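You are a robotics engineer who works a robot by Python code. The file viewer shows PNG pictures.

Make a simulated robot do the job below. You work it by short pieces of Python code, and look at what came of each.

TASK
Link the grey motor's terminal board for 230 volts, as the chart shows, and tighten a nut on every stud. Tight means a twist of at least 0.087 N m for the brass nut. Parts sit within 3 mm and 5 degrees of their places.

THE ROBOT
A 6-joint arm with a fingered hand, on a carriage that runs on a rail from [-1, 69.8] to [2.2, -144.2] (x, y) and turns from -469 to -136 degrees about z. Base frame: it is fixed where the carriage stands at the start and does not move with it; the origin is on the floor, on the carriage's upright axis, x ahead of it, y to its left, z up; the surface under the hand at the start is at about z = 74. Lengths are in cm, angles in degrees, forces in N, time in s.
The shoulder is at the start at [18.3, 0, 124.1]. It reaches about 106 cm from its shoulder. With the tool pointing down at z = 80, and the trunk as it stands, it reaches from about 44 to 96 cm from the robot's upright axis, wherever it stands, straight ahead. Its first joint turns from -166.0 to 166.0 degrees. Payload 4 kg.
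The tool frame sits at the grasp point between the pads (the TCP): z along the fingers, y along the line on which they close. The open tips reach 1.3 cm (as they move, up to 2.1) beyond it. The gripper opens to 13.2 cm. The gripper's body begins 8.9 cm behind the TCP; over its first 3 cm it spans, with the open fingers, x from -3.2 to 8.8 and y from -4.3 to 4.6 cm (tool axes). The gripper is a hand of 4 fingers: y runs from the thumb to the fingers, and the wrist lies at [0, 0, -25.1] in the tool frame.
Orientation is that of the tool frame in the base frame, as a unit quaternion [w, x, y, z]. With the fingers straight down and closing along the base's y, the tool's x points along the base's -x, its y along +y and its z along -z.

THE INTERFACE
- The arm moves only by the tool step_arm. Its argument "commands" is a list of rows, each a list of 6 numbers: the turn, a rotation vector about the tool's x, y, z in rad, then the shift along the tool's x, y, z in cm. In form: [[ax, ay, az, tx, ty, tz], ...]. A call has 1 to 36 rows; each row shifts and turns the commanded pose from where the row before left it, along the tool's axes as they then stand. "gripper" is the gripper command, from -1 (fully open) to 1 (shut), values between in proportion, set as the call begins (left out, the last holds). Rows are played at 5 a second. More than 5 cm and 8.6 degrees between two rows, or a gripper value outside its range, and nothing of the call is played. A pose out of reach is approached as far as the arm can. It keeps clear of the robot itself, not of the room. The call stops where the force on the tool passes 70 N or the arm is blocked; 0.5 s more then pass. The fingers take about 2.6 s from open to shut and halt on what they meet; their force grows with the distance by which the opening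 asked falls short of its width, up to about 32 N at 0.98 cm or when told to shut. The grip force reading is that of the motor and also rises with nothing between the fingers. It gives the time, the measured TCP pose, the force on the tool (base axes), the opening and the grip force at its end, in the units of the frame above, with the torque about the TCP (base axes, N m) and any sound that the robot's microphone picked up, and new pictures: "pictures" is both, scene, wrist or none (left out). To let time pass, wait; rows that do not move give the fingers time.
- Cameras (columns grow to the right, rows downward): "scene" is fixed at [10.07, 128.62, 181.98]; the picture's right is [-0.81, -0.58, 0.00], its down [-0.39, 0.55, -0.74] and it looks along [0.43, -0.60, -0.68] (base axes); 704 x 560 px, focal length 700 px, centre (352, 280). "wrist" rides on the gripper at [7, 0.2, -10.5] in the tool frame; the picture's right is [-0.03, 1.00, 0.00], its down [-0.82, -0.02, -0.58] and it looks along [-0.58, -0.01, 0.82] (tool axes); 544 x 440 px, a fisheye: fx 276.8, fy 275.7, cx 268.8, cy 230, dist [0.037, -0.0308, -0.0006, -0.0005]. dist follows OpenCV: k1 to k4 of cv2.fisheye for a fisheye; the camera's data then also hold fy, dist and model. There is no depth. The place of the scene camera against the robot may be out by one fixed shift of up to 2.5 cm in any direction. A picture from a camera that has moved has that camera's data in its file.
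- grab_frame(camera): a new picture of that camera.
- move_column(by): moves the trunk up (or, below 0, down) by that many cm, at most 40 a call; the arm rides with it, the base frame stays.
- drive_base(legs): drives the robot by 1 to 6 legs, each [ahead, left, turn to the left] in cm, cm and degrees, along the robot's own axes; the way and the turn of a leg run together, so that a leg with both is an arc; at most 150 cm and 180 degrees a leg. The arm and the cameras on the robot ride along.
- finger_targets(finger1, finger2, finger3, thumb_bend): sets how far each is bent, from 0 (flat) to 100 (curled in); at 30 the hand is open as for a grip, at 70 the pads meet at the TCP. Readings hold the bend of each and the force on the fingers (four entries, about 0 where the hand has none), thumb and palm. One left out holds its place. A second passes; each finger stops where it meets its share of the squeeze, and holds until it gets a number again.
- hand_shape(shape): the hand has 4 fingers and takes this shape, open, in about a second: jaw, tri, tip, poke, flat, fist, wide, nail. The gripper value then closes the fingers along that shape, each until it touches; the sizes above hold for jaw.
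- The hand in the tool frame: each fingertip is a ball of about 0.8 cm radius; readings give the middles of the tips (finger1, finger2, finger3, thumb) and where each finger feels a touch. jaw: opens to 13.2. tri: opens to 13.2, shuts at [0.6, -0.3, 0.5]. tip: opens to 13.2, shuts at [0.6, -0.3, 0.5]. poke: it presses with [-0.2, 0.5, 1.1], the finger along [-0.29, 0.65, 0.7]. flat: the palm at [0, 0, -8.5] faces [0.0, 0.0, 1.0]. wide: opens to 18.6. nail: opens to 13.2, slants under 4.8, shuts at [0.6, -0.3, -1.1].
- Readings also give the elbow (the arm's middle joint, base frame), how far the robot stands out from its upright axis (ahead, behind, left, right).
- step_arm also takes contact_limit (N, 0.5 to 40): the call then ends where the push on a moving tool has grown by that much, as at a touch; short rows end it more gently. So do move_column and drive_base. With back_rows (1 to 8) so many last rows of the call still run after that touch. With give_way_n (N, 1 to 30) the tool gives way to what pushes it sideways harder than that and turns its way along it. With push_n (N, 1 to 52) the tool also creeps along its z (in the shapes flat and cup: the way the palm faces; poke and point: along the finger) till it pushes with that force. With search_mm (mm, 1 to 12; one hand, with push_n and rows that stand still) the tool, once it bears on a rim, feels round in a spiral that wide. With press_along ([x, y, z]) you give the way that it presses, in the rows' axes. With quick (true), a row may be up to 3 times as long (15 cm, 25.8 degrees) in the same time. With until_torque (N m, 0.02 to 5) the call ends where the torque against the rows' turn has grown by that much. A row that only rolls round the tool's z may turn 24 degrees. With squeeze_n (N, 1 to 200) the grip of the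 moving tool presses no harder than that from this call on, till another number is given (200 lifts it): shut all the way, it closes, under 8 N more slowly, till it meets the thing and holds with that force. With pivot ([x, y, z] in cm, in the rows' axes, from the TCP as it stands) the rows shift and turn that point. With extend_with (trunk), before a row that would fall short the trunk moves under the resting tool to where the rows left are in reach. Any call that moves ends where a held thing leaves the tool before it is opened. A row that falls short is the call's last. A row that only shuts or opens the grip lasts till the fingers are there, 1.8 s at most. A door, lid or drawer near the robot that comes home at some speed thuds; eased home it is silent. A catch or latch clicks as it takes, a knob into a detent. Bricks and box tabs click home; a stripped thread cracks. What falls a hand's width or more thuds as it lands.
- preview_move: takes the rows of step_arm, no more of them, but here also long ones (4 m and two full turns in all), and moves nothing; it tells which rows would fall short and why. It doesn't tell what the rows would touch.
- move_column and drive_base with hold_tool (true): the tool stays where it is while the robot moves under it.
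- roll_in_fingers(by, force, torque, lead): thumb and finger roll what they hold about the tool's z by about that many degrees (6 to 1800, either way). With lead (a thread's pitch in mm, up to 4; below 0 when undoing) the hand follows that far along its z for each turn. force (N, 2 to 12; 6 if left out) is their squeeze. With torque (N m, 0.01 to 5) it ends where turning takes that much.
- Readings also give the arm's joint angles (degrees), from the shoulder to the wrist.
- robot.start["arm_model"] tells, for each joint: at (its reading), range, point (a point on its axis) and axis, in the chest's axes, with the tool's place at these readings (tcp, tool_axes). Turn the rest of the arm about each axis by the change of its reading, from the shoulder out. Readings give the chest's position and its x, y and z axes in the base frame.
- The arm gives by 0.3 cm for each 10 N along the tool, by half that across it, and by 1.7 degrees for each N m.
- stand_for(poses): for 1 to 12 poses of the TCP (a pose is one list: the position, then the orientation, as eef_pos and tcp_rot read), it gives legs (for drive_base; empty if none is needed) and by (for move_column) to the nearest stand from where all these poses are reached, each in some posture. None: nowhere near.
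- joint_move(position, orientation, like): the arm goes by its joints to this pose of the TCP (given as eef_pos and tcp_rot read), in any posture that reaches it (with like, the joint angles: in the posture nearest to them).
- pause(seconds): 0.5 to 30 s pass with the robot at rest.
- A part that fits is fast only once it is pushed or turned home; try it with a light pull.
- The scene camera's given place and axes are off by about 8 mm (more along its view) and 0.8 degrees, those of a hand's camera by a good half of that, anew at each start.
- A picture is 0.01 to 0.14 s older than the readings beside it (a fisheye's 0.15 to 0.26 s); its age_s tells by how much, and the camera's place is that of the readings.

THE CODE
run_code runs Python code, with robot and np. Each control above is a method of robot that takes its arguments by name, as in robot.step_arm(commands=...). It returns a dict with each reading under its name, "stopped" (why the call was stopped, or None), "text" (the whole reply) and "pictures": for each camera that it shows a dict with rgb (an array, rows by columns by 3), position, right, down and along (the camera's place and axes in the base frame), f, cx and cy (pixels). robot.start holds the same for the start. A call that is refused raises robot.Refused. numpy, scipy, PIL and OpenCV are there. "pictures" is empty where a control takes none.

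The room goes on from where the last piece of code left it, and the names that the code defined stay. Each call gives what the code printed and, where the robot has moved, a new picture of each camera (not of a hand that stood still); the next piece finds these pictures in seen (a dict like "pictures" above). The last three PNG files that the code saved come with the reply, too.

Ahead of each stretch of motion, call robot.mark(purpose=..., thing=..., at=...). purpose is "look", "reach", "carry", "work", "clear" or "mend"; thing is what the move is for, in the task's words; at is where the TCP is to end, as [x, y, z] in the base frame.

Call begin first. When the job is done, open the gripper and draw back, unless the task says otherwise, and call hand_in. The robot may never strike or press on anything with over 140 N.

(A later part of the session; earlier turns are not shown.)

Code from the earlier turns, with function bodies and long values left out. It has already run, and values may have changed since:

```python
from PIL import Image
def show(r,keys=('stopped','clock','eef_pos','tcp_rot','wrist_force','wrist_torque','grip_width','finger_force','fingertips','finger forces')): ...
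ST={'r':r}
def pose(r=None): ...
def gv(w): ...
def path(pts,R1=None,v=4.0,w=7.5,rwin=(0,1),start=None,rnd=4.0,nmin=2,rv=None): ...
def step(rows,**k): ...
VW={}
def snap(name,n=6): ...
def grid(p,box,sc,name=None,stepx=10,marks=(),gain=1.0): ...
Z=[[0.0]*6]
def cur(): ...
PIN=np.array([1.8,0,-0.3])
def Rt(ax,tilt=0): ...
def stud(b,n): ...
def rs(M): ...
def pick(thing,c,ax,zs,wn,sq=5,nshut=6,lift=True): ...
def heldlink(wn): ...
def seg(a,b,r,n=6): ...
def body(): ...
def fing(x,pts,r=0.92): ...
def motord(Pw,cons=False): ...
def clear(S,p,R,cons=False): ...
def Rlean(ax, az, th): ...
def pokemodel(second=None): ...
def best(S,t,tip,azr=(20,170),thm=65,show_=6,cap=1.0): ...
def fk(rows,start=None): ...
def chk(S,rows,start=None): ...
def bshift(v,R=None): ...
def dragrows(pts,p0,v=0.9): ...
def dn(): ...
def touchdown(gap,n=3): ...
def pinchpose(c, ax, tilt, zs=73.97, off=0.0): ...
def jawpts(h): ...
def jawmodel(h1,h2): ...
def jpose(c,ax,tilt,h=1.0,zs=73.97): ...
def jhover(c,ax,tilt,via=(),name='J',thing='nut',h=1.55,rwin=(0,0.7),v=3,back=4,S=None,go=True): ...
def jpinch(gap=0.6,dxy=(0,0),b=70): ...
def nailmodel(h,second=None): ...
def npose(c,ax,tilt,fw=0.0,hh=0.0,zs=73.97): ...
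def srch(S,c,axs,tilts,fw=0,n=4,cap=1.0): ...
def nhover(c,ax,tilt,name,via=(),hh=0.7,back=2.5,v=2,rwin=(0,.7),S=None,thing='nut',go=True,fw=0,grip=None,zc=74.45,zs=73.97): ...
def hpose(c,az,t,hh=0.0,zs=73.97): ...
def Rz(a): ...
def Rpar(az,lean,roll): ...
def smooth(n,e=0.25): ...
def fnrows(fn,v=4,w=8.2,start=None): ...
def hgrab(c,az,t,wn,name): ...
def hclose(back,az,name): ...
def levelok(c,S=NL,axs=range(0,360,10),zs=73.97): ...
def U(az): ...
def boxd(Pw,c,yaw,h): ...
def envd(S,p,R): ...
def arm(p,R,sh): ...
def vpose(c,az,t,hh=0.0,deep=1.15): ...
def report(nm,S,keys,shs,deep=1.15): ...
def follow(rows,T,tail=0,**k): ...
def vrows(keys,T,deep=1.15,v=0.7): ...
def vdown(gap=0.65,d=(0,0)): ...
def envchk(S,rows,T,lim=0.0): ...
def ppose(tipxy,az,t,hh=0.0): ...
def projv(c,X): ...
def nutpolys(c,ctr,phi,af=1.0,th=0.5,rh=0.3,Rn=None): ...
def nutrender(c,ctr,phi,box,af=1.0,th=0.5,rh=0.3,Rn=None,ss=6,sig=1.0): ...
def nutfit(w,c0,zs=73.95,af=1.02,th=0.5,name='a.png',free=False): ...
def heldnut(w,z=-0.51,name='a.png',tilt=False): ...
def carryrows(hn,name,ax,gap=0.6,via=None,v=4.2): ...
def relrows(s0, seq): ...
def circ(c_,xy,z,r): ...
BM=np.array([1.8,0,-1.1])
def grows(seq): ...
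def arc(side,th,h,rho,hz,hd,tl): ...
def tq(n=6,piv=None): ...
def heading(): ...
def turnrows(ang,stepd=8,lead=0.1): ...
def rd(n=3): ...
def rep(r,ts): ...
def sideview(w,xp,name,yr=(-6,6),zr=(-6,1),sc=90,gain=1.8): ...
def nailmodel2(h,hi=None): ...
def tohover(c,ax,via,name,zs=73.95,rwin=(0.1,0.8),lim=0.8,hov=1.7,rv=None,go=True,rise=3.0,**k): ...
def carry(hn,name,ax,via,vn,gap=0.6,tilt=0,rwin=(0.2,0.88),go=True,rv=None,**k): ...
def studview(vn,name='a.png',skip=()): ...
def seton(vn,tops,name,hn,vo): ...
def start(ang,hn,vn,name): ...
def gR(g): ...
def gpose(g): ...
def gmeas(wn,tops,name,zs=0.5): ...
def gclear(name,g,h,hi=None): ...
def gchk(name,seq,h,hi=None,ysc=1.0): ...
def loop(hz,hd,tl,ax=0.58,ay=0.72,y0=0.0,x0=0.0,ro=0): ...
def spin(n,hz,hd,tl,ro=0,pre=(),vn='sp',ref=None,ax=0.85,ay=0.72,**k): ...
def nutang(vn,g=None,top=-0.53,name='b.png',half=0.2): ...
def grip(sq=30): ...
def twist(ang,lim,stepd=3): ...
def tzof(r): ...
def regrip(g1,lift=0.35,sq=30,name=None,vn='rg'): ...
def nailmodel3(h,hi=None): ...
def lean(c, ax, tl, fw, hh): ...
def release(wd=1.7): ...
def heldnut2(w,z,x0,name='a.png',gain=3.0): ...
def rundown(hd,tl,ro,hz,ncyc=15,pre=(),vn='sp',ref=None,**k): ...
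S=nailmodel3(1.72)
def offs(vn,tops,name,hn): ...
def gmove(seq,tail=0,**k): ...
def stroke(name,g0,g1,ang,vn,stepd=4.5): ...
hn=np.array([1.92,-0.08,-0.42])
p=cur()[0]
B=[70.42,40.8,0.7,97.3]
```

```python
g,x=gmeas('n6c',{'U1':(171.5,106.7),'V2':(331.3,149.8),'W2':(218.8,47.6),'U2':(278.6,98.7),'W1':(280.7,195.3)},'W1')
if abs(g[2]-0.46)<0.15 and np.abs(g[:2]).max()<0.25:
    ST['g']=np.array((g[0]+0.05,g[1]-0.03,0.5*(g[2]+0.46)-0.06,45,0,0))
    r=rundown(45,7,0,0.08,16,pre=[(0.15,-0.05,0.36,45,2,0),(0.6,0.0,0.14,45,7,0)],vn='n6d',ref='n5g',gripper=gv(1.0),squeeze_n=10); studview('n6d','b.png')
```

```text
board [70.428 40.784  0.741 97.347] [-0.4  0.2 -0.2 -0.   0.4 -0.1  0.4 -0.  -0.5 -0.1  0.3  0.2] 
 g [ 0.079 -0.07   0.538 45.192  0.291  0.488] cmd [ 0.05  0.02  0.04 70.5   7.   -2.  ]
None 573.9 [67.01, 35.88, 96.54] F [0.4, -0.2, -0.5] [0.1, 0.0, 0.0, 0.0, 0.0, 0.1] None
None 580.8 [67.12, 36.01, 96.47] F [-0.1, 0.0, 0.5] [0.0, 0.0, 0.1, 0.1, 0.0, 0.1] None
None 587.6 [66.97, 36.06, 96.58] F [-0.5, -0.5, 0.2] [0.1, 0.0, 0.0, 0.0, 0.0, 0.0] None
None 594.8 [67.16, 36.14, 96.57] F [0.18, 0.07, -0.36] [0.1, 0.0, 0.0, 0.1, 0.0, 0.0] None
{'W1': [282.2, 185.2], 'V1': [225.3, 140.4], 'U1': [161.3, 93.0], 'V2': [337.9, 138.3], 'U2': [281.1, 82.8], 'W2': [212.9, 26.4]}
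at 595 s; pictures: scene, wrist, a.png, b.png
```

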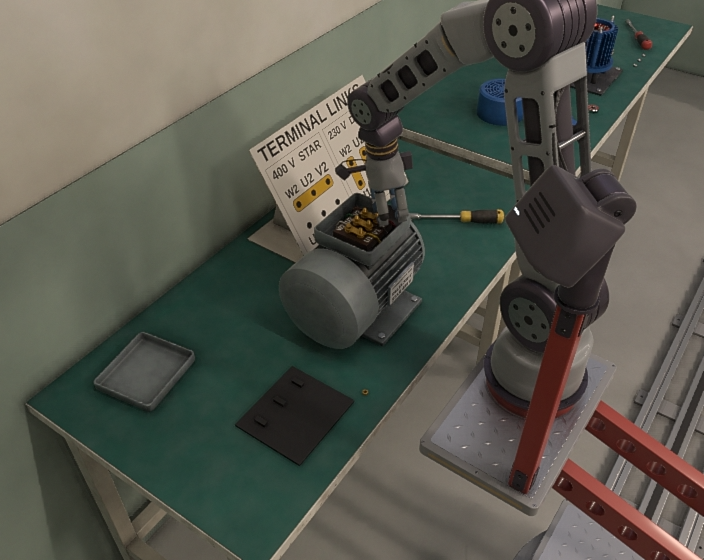

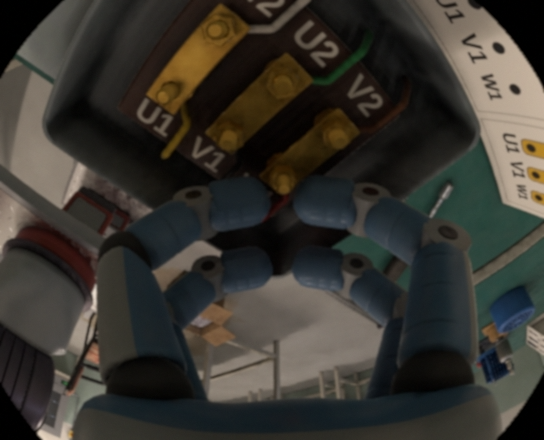

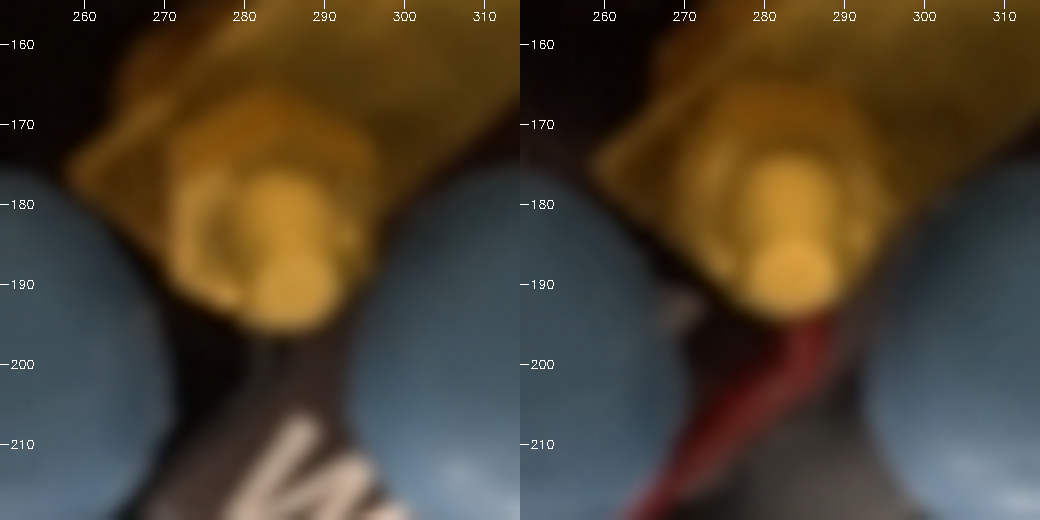

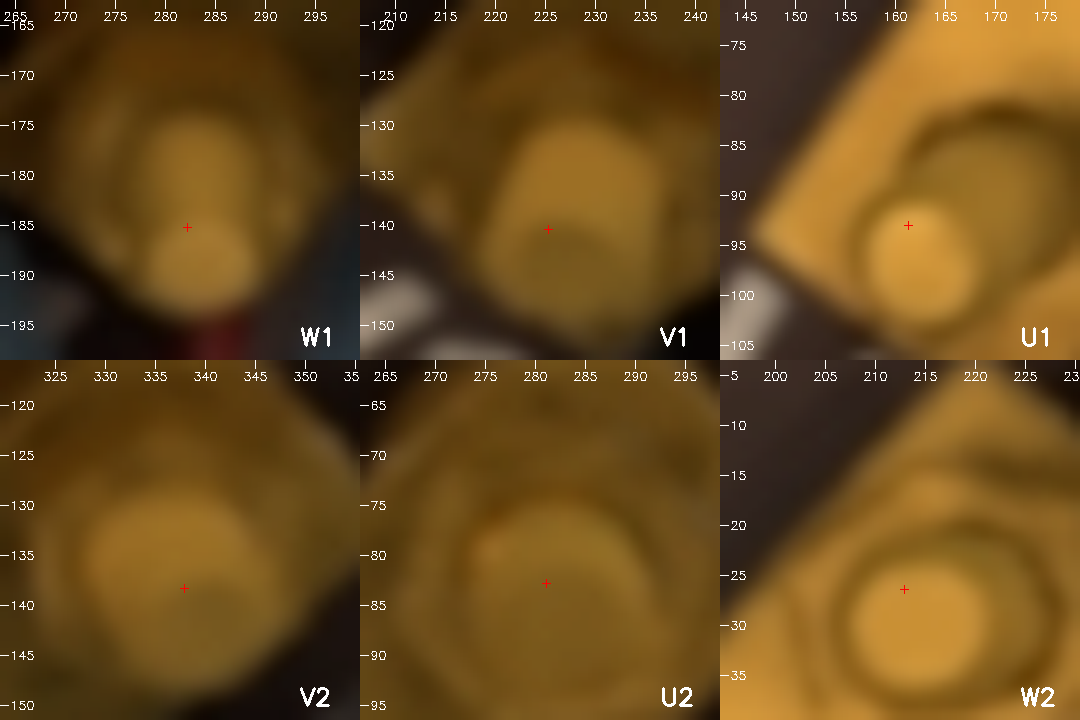

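```python
g,x=gmeas('n6d',{'W1':(283.3,189),'V1':(227.3,144.7),'U1':(162.6,96.7),'V2':(340,142),'W2':(214.3,29.8)},'W1')
ST['g']=np.array([0.5*(g[0]+0.6),g[1]*0.7,0.5*(g[2]+0.08),45,7,0]); ST['piv']=BM
print(gclear('W1',(0.0,0,0.08,68,7,0),1.28))
robot.mark(purpose='work',thing='nut',at=pose()[0].tolist())
r=gmove([(0.35,0.0,0.1,53,7,0),(0.1,0,0.1,61,7,0),(-0.02,0,0.09,68,7,0)],contact_limit=4)
t0,fN=grip(30); snap('n6eg',4); t=ST['r']['touch']
if fN>18 and t[0][1]-t[3][1]>0.85: r,ts=twist(40,None,4.5)
w=snap('n6e',6); a=grid(w,(255,165,310,220),9,None,10,gain=2.2); b=grid(VW['n6eg'],(255,165,310,220),9,None,10,gain=2.2); Image.fromarray(np.hstack([b,a])).save('a.png')
```

```text
board [70.381 40.678  0.741 97.377] [ 1.3 -0.2 -0.9 -0.7 -0.2  0.1 -0.7  0.8  0.5 -0.1  0.3  0.2] 
 g [ 0.65   0.045  0.072 45.186  7.201  0.258] cmd [ 0.6  -0.    0.08 45.    7.    0.  ]
{'pinch+': (0.09, 'V2'), 'pinch-': (1.02, 'wall'), 'idle+': (0.23, 'wall'), 'idle-': (0.54, 'wall')}
None 595.9 [68.23, 36.27, 96.52] F [0.7, -0.1, 0.0] [0.0, 0.0, 0.1, 0.0, 0.0, 0.0] None
hd 67.9 [0.034] mean 0.034 F [ 1.1  0.2 -1. ] 27.0 26.9 [1.72, 0.51, -0.29] [2.1, -0.48, -0.34] 597.7
None turned 39.1 pivot [ 1.91  0.02 -0.35]
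hd 28.7 [0.159 0.156 0.173] mean 0.162 F [ 0.1 -1.4 -2.3] 27.0 28.7 [1.64, 0.5, -0.28] [1.95, -0.45, -0.22] 600.8
at 601 s; pictures: scene, wrist, a.png
```

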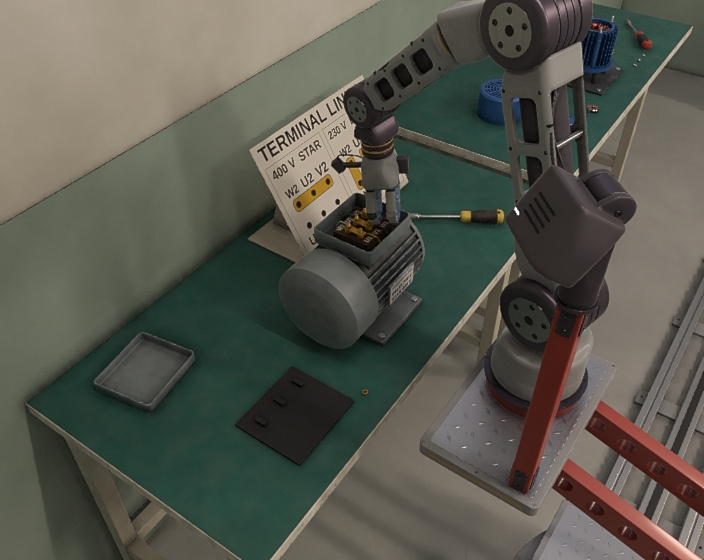

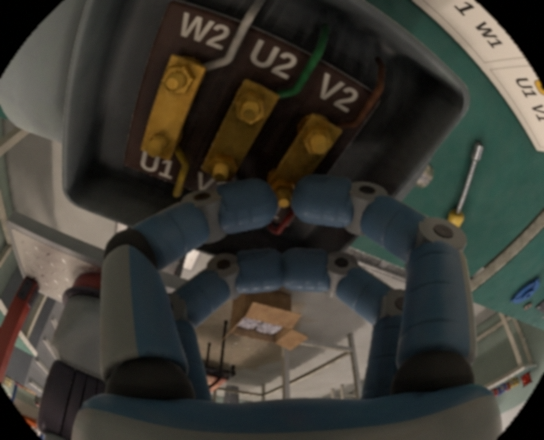

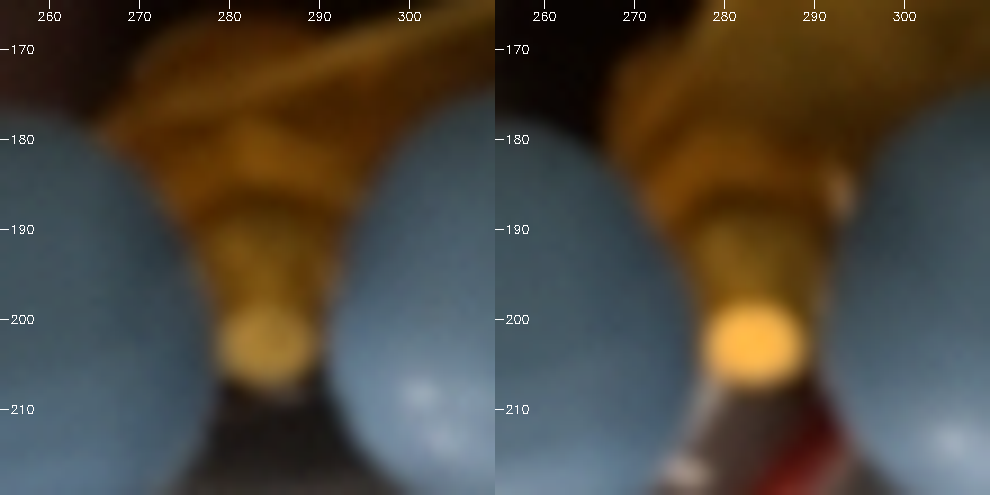

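```python
c3=np.array([56.04,60.35])
for ax in(5,10,15,20,25):
    p,R=npose(c3,ax,0); print(ax,[{k:round(float(v),2) for k,v in envd(S,p+[0,0,dz],R).items() if k in('motor','mat')} for dz in(0,2,5,9)])
def q_(R): x,y,z,w_=R.as_quat(); return [float(w_),float(x),float(y),float(z)]
poses=[]
p,R=npose(c3,15,0); poses+= [[*map(float,p+[0,0,dz]),*q_(R)] for dz in(0,8,16)]
for hd,tl in((-33,0),(-21,7),(-69,7)):
    p,R=gpose((0,0,0.1,hd,tl,0)); poses.append([*map(float,p+np.r_[stud(B,'U1'),97.35]),*q_(R)])
print(robot.stand_for(poses=poses)['text'])
```

```text
5 [{'motor': 1.48, 'mat': 0.21}, {'motor': 1.53, 'mat': 1.77}, {'motor': 2.04, 'mat': 4.63}, {'motor': 3.25, 'mat': 8.56}]
10 [{'motor': 1.95, 'mat': 0.44}, {'motor': 2.0, 'mat': 1.85}, {'motor': 2.47, 'mat': 4.66}, {'motor': 2.75, 'mat': 8.57}]
15 [{'motor': 2.18, 'mat': 0.65}, {'motor': 2.19, 'mat': 1.94}, {'motor': 2.34, 'mat': 4.69}, {'motor': 2.27, 'mat': 8.59}]
20 [{'motor': 1.97, 'mat': 0.84}, {'motor': 1.98, 'mat': 2.04}, {'motor': 1.86, 'mat': 4.73}, {'motor': 1.79, 'mat': 8.62}]
25 [{'motor': 1.79, 'mat': 1.03}, {'motor': 1.8, 'mat': 2.13}, {'motor': 1.41, 'mat': 4.78}, {'motor': 1.33, 'mat': 8.64}]
legs: []
by: 10.0
at 601 s; pictures: scene, wrist
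```

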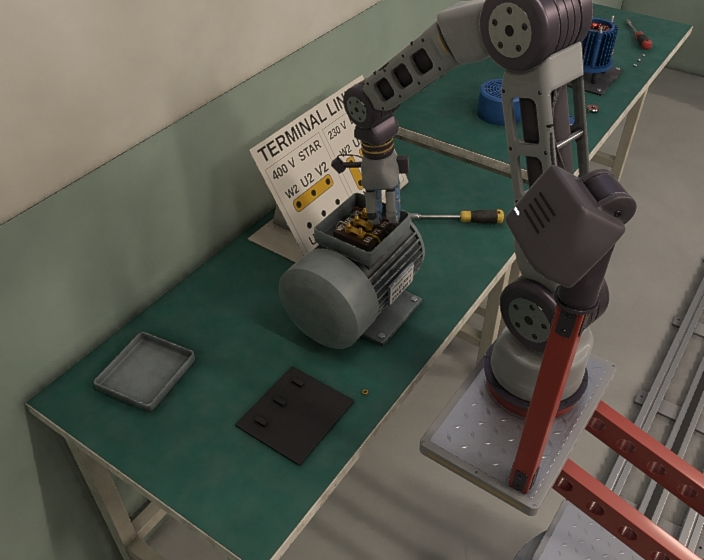

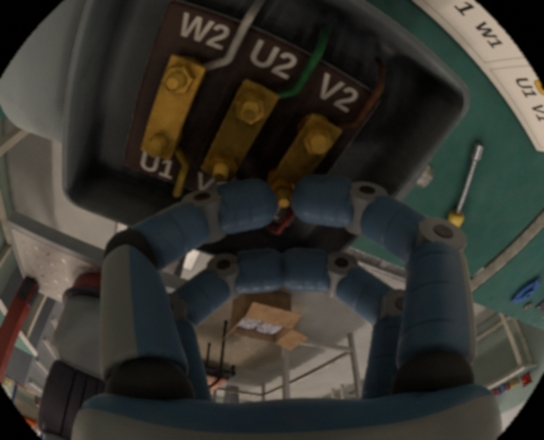

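```python
release(); w=snap('n6out',4); grid(w,(235,135,335,225),7,'c.png',10,gain=1.6)
robot.mark(purpose='clear',thing='nut',at=(pose()[0]+[0,0,13]).tolist())
r=robot.move_column(by=13); ST['r']=r; show(r,('stopped','clock','eef_pos','chest position','joint angles'))
T=cur(); Rg=Rt(15); tgt=np.r_[c3,73.95+1.7]-Rg.apply(PIN)
rows=path([[55.5,61,101],[53.8,61.3,84],tgt],Rg,v=4.4,w=8.3,start=T,rnd=9,rwin=(0,0.6))
print([(np.round(p,1).tolist(),round(float(min(envd(S,p,R).values())),2)) for p,R in fk(rows,T)]); print(robot.preview_move(commands=rows)['text'])
```

```text
released None [-0.5, -0.3, 0.5] [0.0, 0.1, 0.1, 0.1, 0.0, 0.0] 603.0
stopped: None | clock: 605.2 | eef_pos: [67.46, 37.2, 111.14] | chest position: [23.19, 48.2, 117.03] | joint angles: [11.6, 17.0, 0.0, 111.6, -5.2, 57.4, 53.2]
[([67.0, 38.0, 110.7], 16.14), ([66.0, 39.9, 109.9], 15.41), ([64.6, 42.8, 108.7], 14.38), ([62.8, 46.4, 107.2], 13.24), ([61.0, 50.0, 105.6], 12.26), ([59.2, 53.6, 104.1], 11.49), ([57.4, 57.0, 102.1], 10.47), ([56.0, 59.6, 98.9], 8.68), ([55.0, 60.9, 94.9], 6.58), ([54.5, 61.2, 90.6], 4.61), ([54.1, 61.1, 86.3], 3.33), ([54.0, 60.9, 82.0], 2.48), ([54.1, 60.4, 78.7], 2.53), ([54.2, 60.1, 76.4], 2.35), ([54.3, 59.9, 75.4], 1.63)]
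every row is in reach
fingertips at the last pose, as now bent (base frame): [[56.5, 58.7, 76.5], [53.0, 57.9, 76.5], [52.2, 61.0, 76.5], [55.7, 62.0, 76.5]]
at 605 s; pictures: scene, wrist, c.png
```

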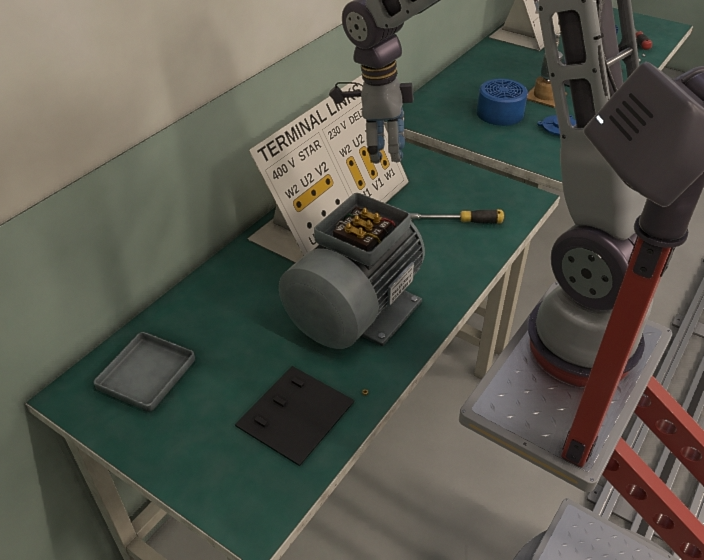

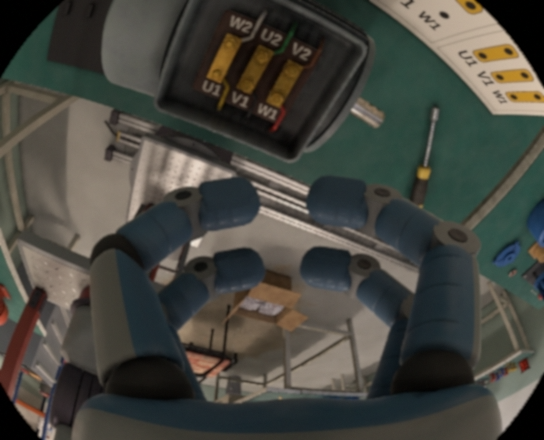

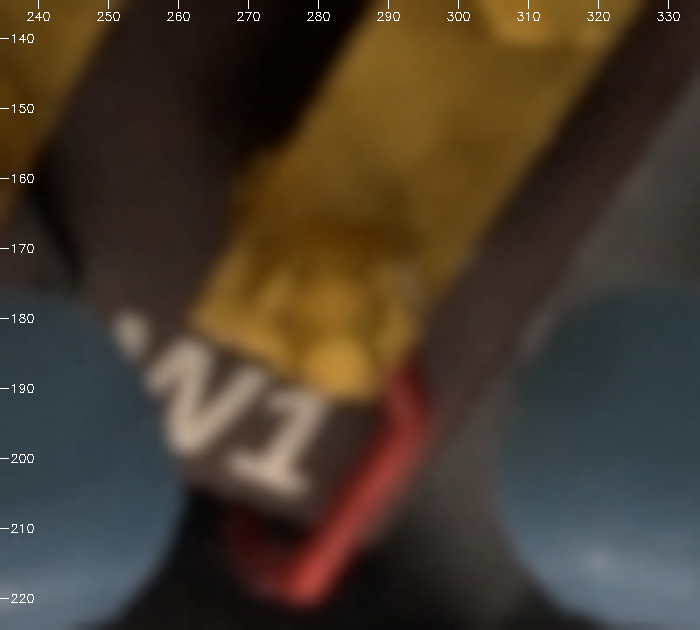

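```python
import inspect
print(len(rows), tgt, c3)
print(cur())
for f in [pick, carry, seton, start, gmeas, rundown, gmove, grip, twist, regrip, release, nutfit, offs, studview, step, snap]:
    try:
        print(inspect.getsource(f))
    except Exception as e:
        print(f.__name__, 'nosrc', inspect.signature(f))
```

```text
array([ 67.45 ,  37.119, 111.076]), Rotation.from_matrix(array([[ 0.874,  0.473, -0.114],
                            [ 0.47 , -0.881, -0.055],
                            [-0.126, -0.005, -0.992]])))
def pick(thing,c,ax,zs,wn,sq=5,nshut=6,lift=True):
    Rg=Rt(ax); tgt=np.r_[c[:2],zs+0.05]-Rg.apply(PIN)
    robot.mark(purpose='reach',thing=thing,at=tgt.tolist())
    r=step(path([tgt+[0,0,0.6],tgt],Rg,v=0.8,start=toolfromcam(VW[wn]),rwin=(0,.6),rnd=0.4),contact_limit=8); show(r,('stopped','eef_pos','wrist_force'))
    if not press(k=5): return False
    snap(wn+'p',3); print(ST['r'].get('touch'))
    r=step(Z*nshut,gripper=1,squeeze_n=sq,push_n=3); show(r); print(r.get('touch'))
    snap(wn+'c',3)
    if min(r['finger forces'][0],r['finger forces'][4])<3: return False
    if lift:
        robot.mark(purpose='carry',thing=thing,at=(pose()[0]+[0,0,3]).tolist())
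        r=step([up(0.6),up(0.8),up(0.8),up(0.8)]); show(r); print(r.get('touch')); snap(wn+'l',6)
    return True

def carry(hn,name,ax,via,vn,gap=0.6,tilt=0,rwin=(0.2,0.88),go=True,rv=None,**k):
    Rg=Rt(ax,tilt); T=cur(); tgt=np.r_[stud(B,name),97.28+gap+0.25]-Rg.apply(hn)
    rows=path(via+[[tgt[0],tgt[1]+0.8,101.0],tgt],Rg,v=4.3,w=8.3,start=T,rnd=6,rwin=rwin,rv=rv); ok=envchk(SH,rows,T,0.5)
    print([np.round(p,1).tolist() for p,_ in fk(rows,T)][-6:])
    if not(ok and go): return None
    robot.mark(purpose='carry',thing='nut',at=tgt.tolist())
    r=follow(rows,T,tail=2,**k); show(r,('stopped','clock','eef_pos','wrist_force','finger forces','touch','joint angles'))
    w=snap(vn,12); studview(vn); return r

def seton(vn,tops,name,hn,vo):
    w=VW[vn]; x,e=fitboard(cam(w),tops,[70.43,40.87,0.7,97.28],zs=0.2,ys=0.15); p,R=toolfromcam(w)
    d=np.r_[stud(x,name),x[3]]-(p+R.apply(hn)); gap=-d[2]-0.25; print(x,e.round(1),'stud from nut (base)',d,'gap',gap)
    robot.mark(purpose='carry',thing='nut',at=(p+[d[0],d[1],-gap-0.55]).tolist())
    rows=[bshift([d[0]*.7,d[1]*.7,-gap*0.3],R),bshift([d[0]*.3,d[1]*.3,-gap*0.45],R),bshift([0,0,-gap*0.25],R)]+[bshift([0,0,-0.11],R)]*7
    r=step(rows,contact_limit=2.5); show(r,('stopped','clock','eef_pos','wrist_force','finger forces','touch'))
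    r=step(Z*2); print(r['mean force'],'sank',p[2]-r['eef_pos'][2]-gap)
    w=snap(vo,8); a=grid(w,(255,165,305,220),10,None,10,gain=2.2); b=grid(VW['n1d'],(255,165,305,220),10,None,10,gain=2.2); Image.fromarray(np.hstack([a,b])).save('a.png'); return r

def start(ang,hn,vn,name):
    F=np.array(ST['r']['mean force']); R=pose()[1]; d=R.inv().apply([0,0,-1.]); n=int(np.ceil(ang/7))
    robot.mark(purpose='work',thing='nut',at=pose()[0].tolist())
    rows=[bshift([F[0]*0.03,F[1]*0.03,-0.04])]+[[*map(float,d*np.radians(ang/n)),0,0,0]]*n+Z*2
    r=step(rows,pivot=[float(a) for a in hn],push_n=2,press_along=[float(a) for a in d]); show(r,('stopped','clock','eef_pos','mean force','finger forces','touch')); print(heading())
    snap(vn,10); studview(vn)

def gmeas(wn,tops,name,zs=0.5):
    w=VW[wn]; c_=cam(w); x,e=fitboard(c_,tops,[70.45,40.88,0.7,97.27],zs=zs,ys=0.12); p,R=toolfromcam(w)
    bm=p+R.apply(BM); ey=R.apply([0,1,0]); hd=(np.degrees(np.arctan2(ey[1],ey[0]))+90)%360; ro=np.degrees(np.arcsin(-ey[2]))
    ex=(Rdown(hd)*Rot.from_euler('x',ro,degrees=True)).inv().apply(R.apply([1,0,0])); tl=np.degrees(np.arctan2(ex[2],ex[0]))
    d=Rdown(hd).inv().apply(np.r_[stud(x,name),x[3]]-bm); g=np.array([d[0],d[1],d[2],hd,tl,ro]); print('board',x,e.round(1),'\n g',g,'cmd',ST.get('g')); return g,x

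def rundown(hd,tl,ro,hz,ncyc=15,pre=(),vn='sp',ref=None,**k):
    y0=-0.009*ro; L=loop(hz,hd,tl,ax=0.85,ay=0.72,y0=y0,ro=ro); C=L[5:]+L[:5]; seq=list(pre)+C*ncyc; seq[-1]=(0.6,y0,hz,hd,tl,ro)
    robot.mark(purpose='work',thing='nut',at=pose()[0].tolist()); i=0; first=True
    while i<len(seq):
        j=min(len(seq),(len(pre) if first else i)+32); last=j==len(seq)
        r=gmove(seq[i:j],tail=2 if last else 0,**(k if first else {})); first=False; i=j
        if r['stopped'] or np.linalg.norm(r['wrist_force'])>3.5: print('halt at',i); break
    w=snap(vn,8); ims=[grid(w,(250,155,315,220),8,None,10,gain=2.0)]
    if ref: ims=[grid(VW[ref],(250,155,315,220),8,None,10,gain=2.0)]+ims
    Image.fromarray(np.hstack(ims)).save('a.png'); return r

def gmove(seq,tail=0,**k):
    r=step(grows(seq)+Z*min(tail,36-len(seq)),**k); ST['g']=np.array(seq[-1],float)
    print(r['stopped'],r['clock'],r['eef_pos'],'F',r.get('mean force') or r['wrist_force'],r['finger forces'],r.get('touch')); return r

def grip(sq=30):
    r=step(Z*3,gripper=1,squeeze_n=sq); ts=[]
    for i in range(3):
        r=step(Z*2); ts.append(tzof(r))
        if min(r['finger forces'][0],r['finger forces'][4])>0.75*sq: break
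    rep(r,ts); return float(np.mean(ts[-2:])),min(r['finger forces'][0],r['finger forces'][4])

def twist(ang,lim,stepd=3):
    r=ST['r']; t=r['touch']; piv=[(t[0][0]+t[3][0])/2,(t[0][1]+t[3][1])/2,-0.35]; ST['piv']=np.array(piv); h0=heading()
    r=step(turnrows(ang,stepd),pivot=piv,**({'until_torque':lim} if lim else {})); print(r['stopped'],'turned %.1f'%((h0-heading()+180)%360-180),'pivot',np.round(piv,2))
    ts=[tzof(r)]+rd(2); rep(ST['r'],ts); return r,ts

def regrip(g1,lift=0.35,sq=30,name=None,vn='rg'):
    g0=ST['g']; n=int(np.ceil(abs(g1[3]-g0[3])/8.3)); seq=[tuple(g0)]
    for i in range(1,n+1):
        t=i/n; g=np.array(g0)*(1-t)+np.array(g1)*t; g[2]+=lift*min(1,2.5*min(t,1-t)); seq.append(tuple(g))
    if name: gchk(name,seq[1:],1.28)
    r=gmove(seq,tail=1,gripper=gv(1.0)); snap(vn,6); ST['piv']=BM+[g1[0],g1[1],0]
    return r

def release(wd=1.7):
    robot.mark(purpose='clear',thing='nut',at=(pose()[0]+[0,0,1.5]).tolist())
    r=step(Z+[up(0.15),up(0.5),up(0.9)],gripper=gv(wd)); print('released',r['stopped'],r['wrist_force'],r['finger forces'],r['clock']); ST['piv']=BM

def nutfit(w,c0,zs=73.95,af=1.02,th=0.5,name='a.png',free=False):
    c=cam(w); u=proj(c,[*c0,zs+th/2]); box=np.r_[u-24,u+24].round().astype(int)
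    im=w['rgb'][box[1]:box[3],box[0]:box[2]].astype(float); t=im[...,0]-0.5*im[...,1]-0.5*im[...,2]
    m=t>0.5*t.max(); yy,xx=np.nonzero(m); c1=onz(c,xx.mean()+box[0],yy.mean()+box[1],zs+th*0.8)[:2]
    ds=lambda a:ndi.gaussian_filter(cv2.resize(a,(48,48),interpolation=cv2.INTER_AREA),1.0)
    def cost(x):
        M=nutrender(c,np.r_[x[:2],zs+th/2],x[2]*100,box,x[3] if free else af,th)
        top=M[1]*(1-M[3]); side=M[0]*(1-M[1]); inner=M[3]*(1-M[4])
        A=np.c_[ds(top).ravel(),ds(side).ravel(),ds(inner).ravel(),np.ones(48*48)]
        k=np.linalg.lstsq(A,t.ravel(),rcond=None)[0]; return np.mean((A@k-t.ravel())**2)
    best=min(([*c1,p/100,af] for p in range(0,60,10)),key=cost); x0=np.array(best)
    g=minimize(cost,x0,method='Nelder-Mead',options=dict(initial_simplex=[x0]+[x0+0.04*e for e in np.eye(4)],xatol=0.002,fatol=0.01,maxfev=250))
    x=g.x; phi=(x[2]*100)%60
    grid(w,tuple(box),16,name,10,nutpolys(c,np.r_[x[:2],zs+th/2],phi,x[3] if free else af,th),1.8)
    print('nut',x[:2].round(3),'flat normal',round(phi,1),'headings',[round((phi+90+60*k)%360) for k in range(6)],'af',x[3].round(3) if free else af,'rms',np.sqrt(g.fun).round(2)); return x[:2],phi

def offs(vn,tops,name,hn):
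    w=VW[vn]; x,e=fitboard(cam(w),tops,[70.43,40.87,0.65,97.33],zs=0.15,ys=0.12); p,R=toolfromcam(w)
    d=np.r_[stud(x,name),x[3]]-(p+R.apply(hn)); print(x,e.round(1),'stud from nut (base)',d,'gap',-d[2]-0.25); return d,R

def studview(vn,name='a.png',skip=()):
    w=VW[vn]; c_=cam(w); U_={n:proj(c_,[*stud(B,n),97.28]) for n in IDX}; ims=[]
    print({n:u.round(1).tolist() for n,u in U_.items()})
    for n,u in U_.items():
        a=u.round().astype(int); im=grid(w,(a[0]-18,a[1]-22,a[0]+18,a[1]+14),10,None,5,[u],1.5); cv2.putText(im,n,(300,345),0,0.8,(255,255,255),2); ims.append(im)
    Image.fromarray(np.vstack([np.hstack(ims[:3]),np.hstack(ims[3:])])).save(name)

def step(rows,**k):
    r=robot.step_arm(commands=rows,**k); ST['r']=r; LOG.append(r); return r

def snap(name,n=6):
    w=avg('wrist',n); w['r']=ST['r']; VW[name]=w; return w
at 605 s; pictures: none, as the robot has not moved
```

```python
print(len(rows), tgt, c3)
print([np.round(p,1).tolist() for p,_ in fk(rows,cur())][::3])
robot.mark(purpose='reach',thing='nut',at=tgt.tolist()); r=step(rows+Z*2); show(r)
w=snap('n3h',8); c,phi=nutfit(w,c3)
```

```text
15 [54.301 59.884 75.35 ] [56.04 60.35]
[[67.0, 38.0, 110.7], [62.8, 46.4, 107.2], [57.4, 57.0, 102.1], [54.5, 61.2, 90.6], [54.1, 60.4, 78.7]]
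stopped: None | clock: 608.6 | eef_pos: [54.28, 59.97, 75.17] | tcp_rot: [0.002, 0.991, 0.131, -0.002] | wrist_force: [0.5, -0.4, 0.4] | wrist_torque: [0.06, 0.01, -0.01] | grip_width: 1.69 | finger_force: 0.1 | fingertips: [[1.75, 1.71, -1.09], [-1.79, 1.61, -1.08], [-1.76, -1.61, -1.14], [1.85, -1.65, -1.1]] | finger forces: [0.1, 0.0, 0.0, 0.0, 0.0, 0.0]
nut [56.084 60.326] flat normal 38.0 headings [128, 188, 248, 308, 8, 68] af 1.02 rms 3.52
at 609 s; pictures: scene, wrist, a.png
```

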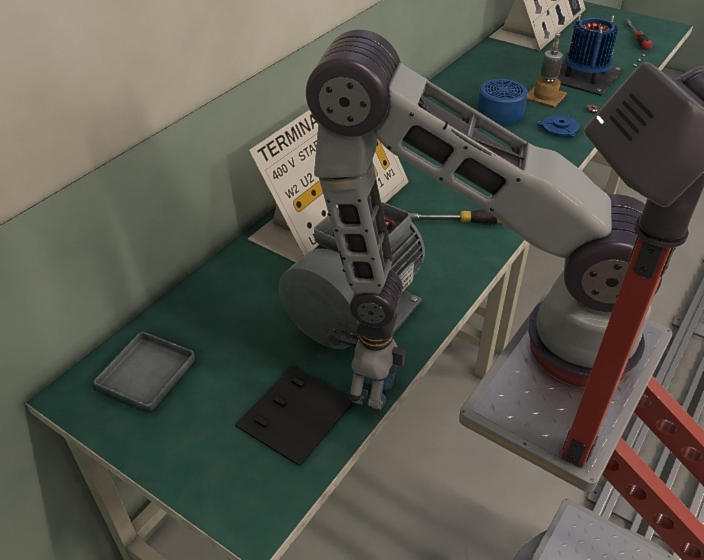

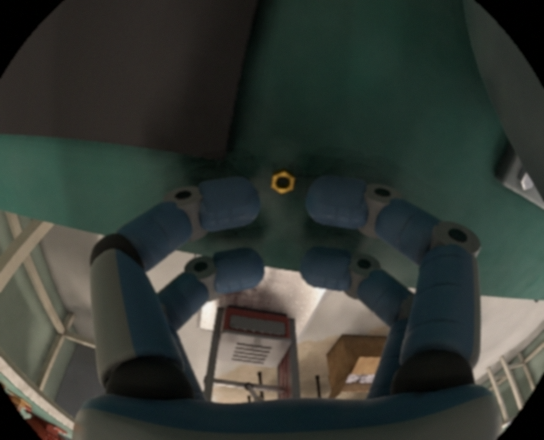

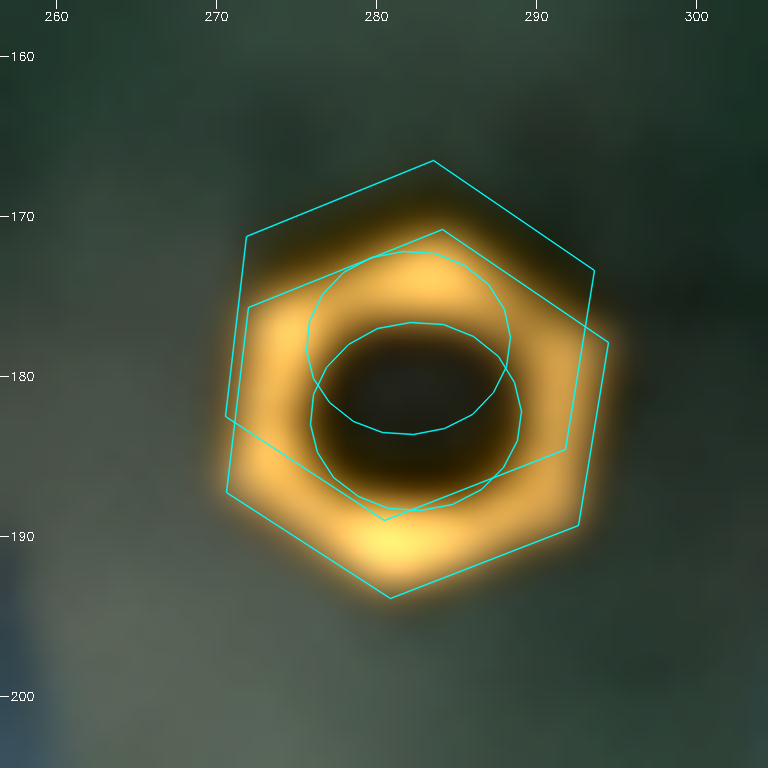

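```python
ok=pick('nut',c,8.5,73.95,'n3h'); print(ok)
if ok:
    w=VW['n3hl']; a=grid(w,(255,165,305,220),10,None,10,gain=2.0); b=grid(VW['n1d'],(255,165,305,220),10,None,10,gain=2.0); Image.fromarray(np.hstack([a,b])).save('a.png')
print([k for k in VW][-60:])
```

```text
stopped: None | eef_pos: [54.33, 60.08, 73.88] | wrist_force: [-0.1, 0.1, -0.1]
press [54.38, 60.24, 73.67] [-0.1, 0.2, 3.3] [0.04, -0.16, 1.65] 611.1
[[1.86, 1.55, -0.27], [-1.85, 1.58, -0.33], [-1.81, -1.65, -0.29], [1.82, -1.67, -0.3]]
stopped: None | clock: 612.6 | eef_pos: [54.38, 60.24, 73.66] | tcp_rot: [0.0, 0.997, 0.073, 0.003] | wrist_force: [0.1, -0.1, 2.7] | wrist_torque: [0.03, -0.06, 0.02] | grip_width: 0.37 | finger_force: 4.9 | fingertips: [[1.74, 1.02, -1.11], [-1.72, 0.58, -1.13], [-1.85, -0.64, -1.24], [1.98, -1.06, -1.08]] | finger forces: [5.0, 0.0, 0.1, 0.1, 5.0, 0.0]
[[1.86, 0.55, -0.79], None, None, [1.82, -0.53, -0.8]]
stopped: None | clock: 613.9 | eef_pos: [54.29, 60.01, 76.61] | tcp_rot: [0.0, 0.997, 0.073, 0.002] | wrist_force: [0.0, 0.2, -0.1] | wrist_torque: [0.03, 0.02, 0.0] | grip_width: 0.29 | finger_force: 5.0 | fingertips: [[1.74, 1.02, -1.11], [-1.72, 0.58, -1.13], [-1.85, -0.64, -1.24], [1.98, -1.06, -1.08]] | finger forces: [3.9, 0.0, 0.0, 0.0, 4.1, 0.0]
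[[1.75, 0.4, -0.43], None, None, [1.77, -0.57, -0.43]]
True
['n4f', 'n4g', 'n4i', 'n4j', 'n4k', 'n4l', 'n4m', 'n4out', 'n2h', 'n2p', 'n2c', 'n2l', 'n2m', 'n2a', 'n2b', 'n2d', 'n2e', 'n2f', 'n2g', 'n2i', 'n2j', 'n2out', 'n5h', 'n5hp', 'n5hc', 'n5hl', 'n5a', 'n5b', 'n5c', 'n5d', 'n5e', 'n5f', 'n5g', 'n5i', 'n5j', 'n5ko', 'n5kg', 'n5k', 'n5lg', 'n5l', 'n5mo', 'n5mg', 'n5m', 'n5n', 'n5out', 'n6h', 'n6hp', 'n6hc', 'n6hl', 'n6a', 'n6b', 'n6c', 'n6d', 'n6eg', 'n6e', 'n6out', 'n3h', 'n3hp', 'n3hc', 'n3hl']
at 614 s; pictures: scene, wrist, a.png
```

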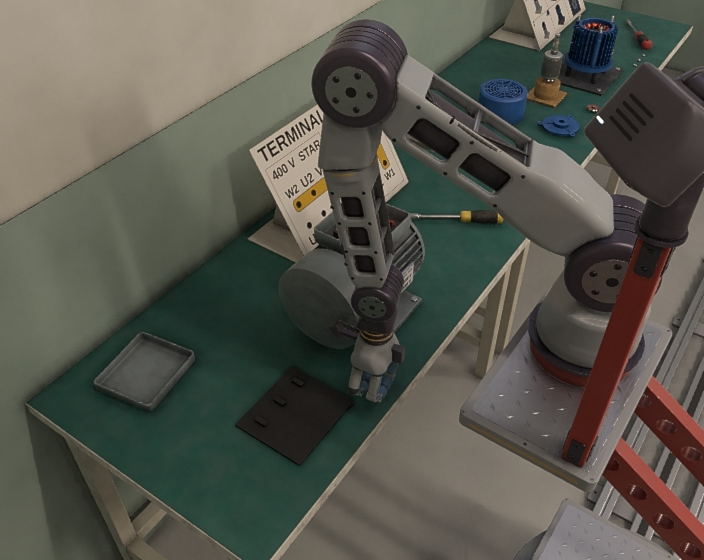

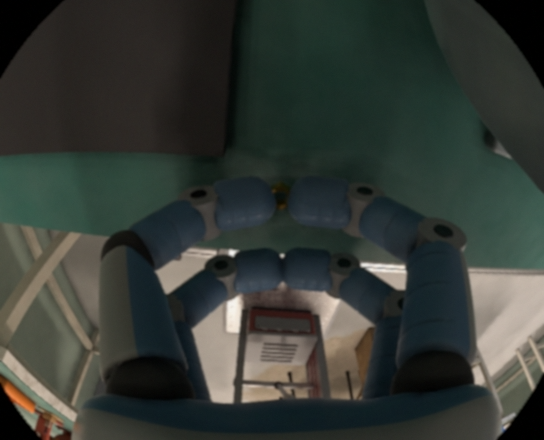

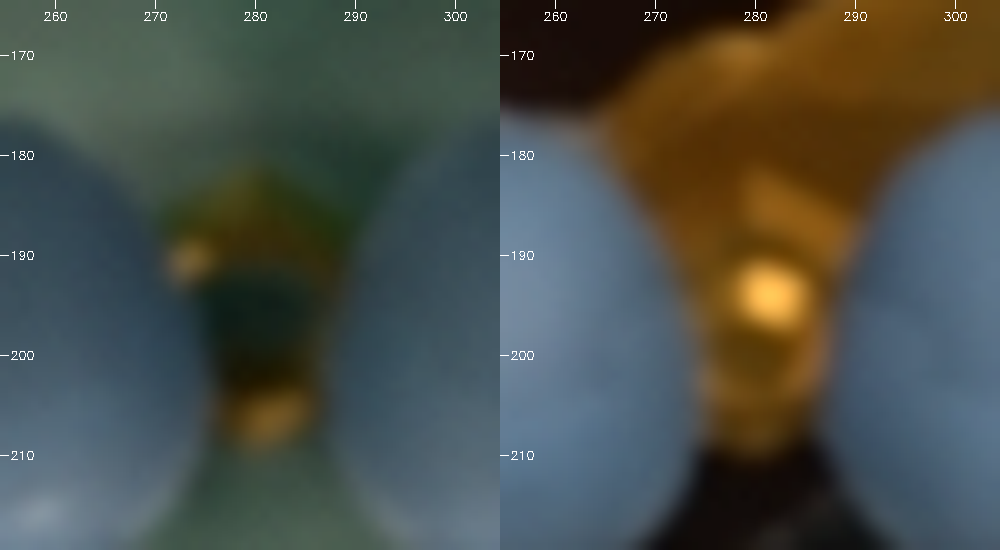

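```python
hn=heldnut(VW['n3hl'],z=-0.42,name='b.png'); print(hn)
ims=[grid(VW[k],(260,172,300,220),9,None,10,gain=2.4) for k in ['n6hl','n5hl','n3hl']]; Image.fromarray(np.hstack(ims)).save('a.png')
hn=np.array([1.78,-0.08,-0.42])
carry(hn,'U1',-33,[[54,60,88],[60,55,101]],'n3a',go=False)
```

```text
held [ 1.806 -0.134] turn 9.7 tilt - rms 3.72
[ 1.806 -0.134 -0.42 ]
{'motor': 2.03, 'mat': 3.94, 'ridge': 11.1, 'lid': 29.7} 12
every row is in reach
[[59.4, 55.3, 98.8], [61.8, 52.5, 100.6], [64.4, 49.3, 101.0], [66.6, 46.2, 100.5], [67.4, 44.8, 98.9], [67.4, 44.5, 97.7]]
at 614 s; pictures: scene, wrist, b.png, a.png
```

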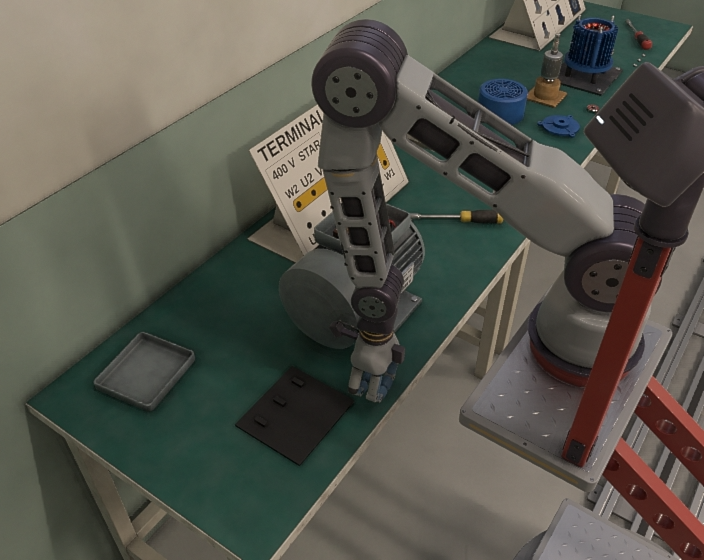

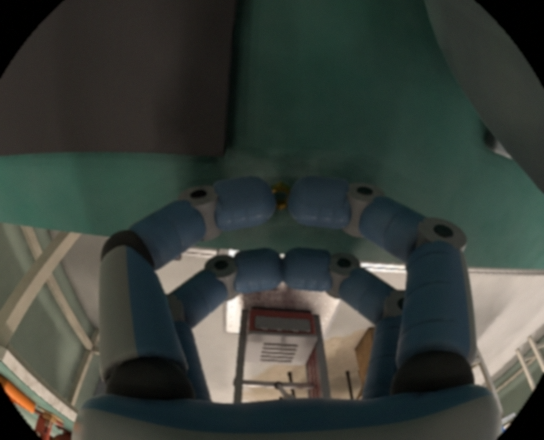

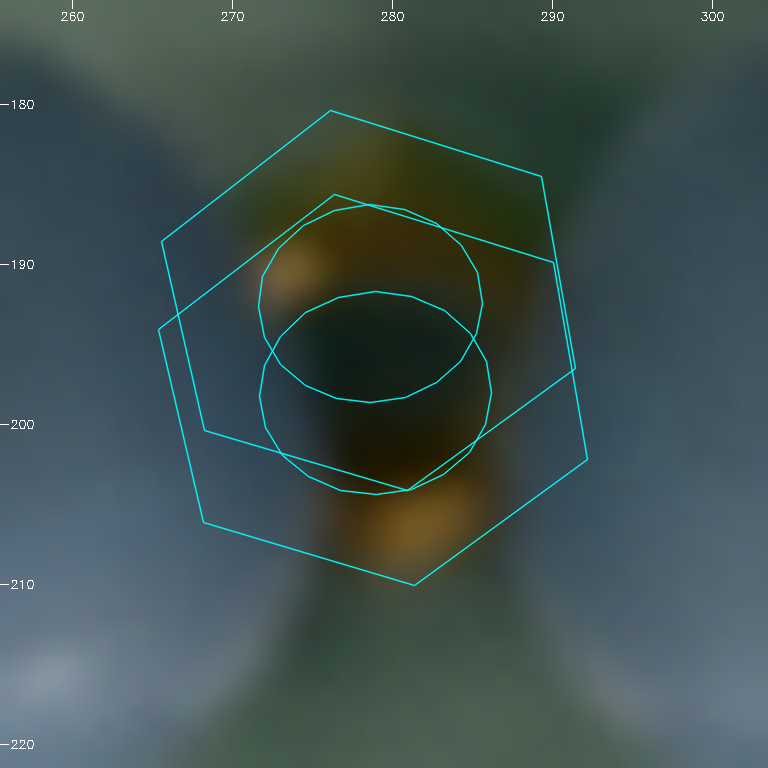

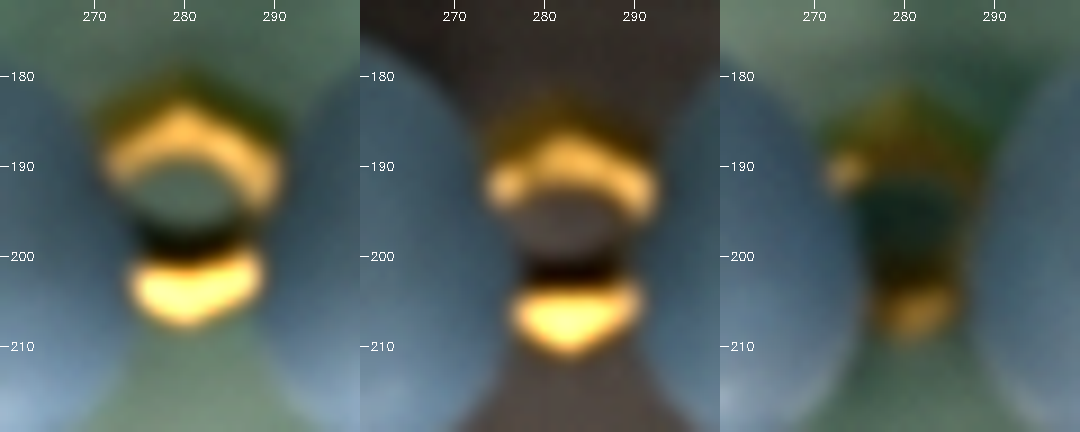

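```python
hn=np.array([1.80,-0.09,-0.42])
r=carry(hn,'U1',-33,[[54,60,88],[60,55,101]],'n3a')
grid(VW['n3a'],(255,165,305,220),12,'b.png',10,gain=2.0);
```

```text
{'motor': 2.03, 'mat': 3.93, 'ridge': 11.1, 'lid': 29.69} 12
every row is in reach
[[59.4, 55.3, 98.8], [61.8, 52.5, 100.6], [64.4, 49.3, 101.0], [66.6, 46.2, 100.5], [67.4, 44.8, 98.9], [67.4, 44.5, 97.7]]
stopped: None | clock: 616.8 | eef_pos: [67.49, 44.58, 97.93] | wrist_force: [0.1, 1.1, -0.1] | finger forces: [4.1, 0.0, 0.0, 0.0, 3.9, 0.1] | touch: [[1.96, 0.5, -0.4], None, None, [1.71, -0.5, -0.37]] | joint angles: [4.5, 25.9, 0.0, 123.8, -0.2, 30.5, 118.8]
{'W1': [388.2, 120.7], 'V1': [333.8, 152.3], 'U1': [280.5, 184.6], 'V2': [357.9, 63.5], 'U2': [299.1, 98.4], 'W2': [242.8, 136.2]}
at 617 s; pictures: scene, wrist, a.png, b.png
```

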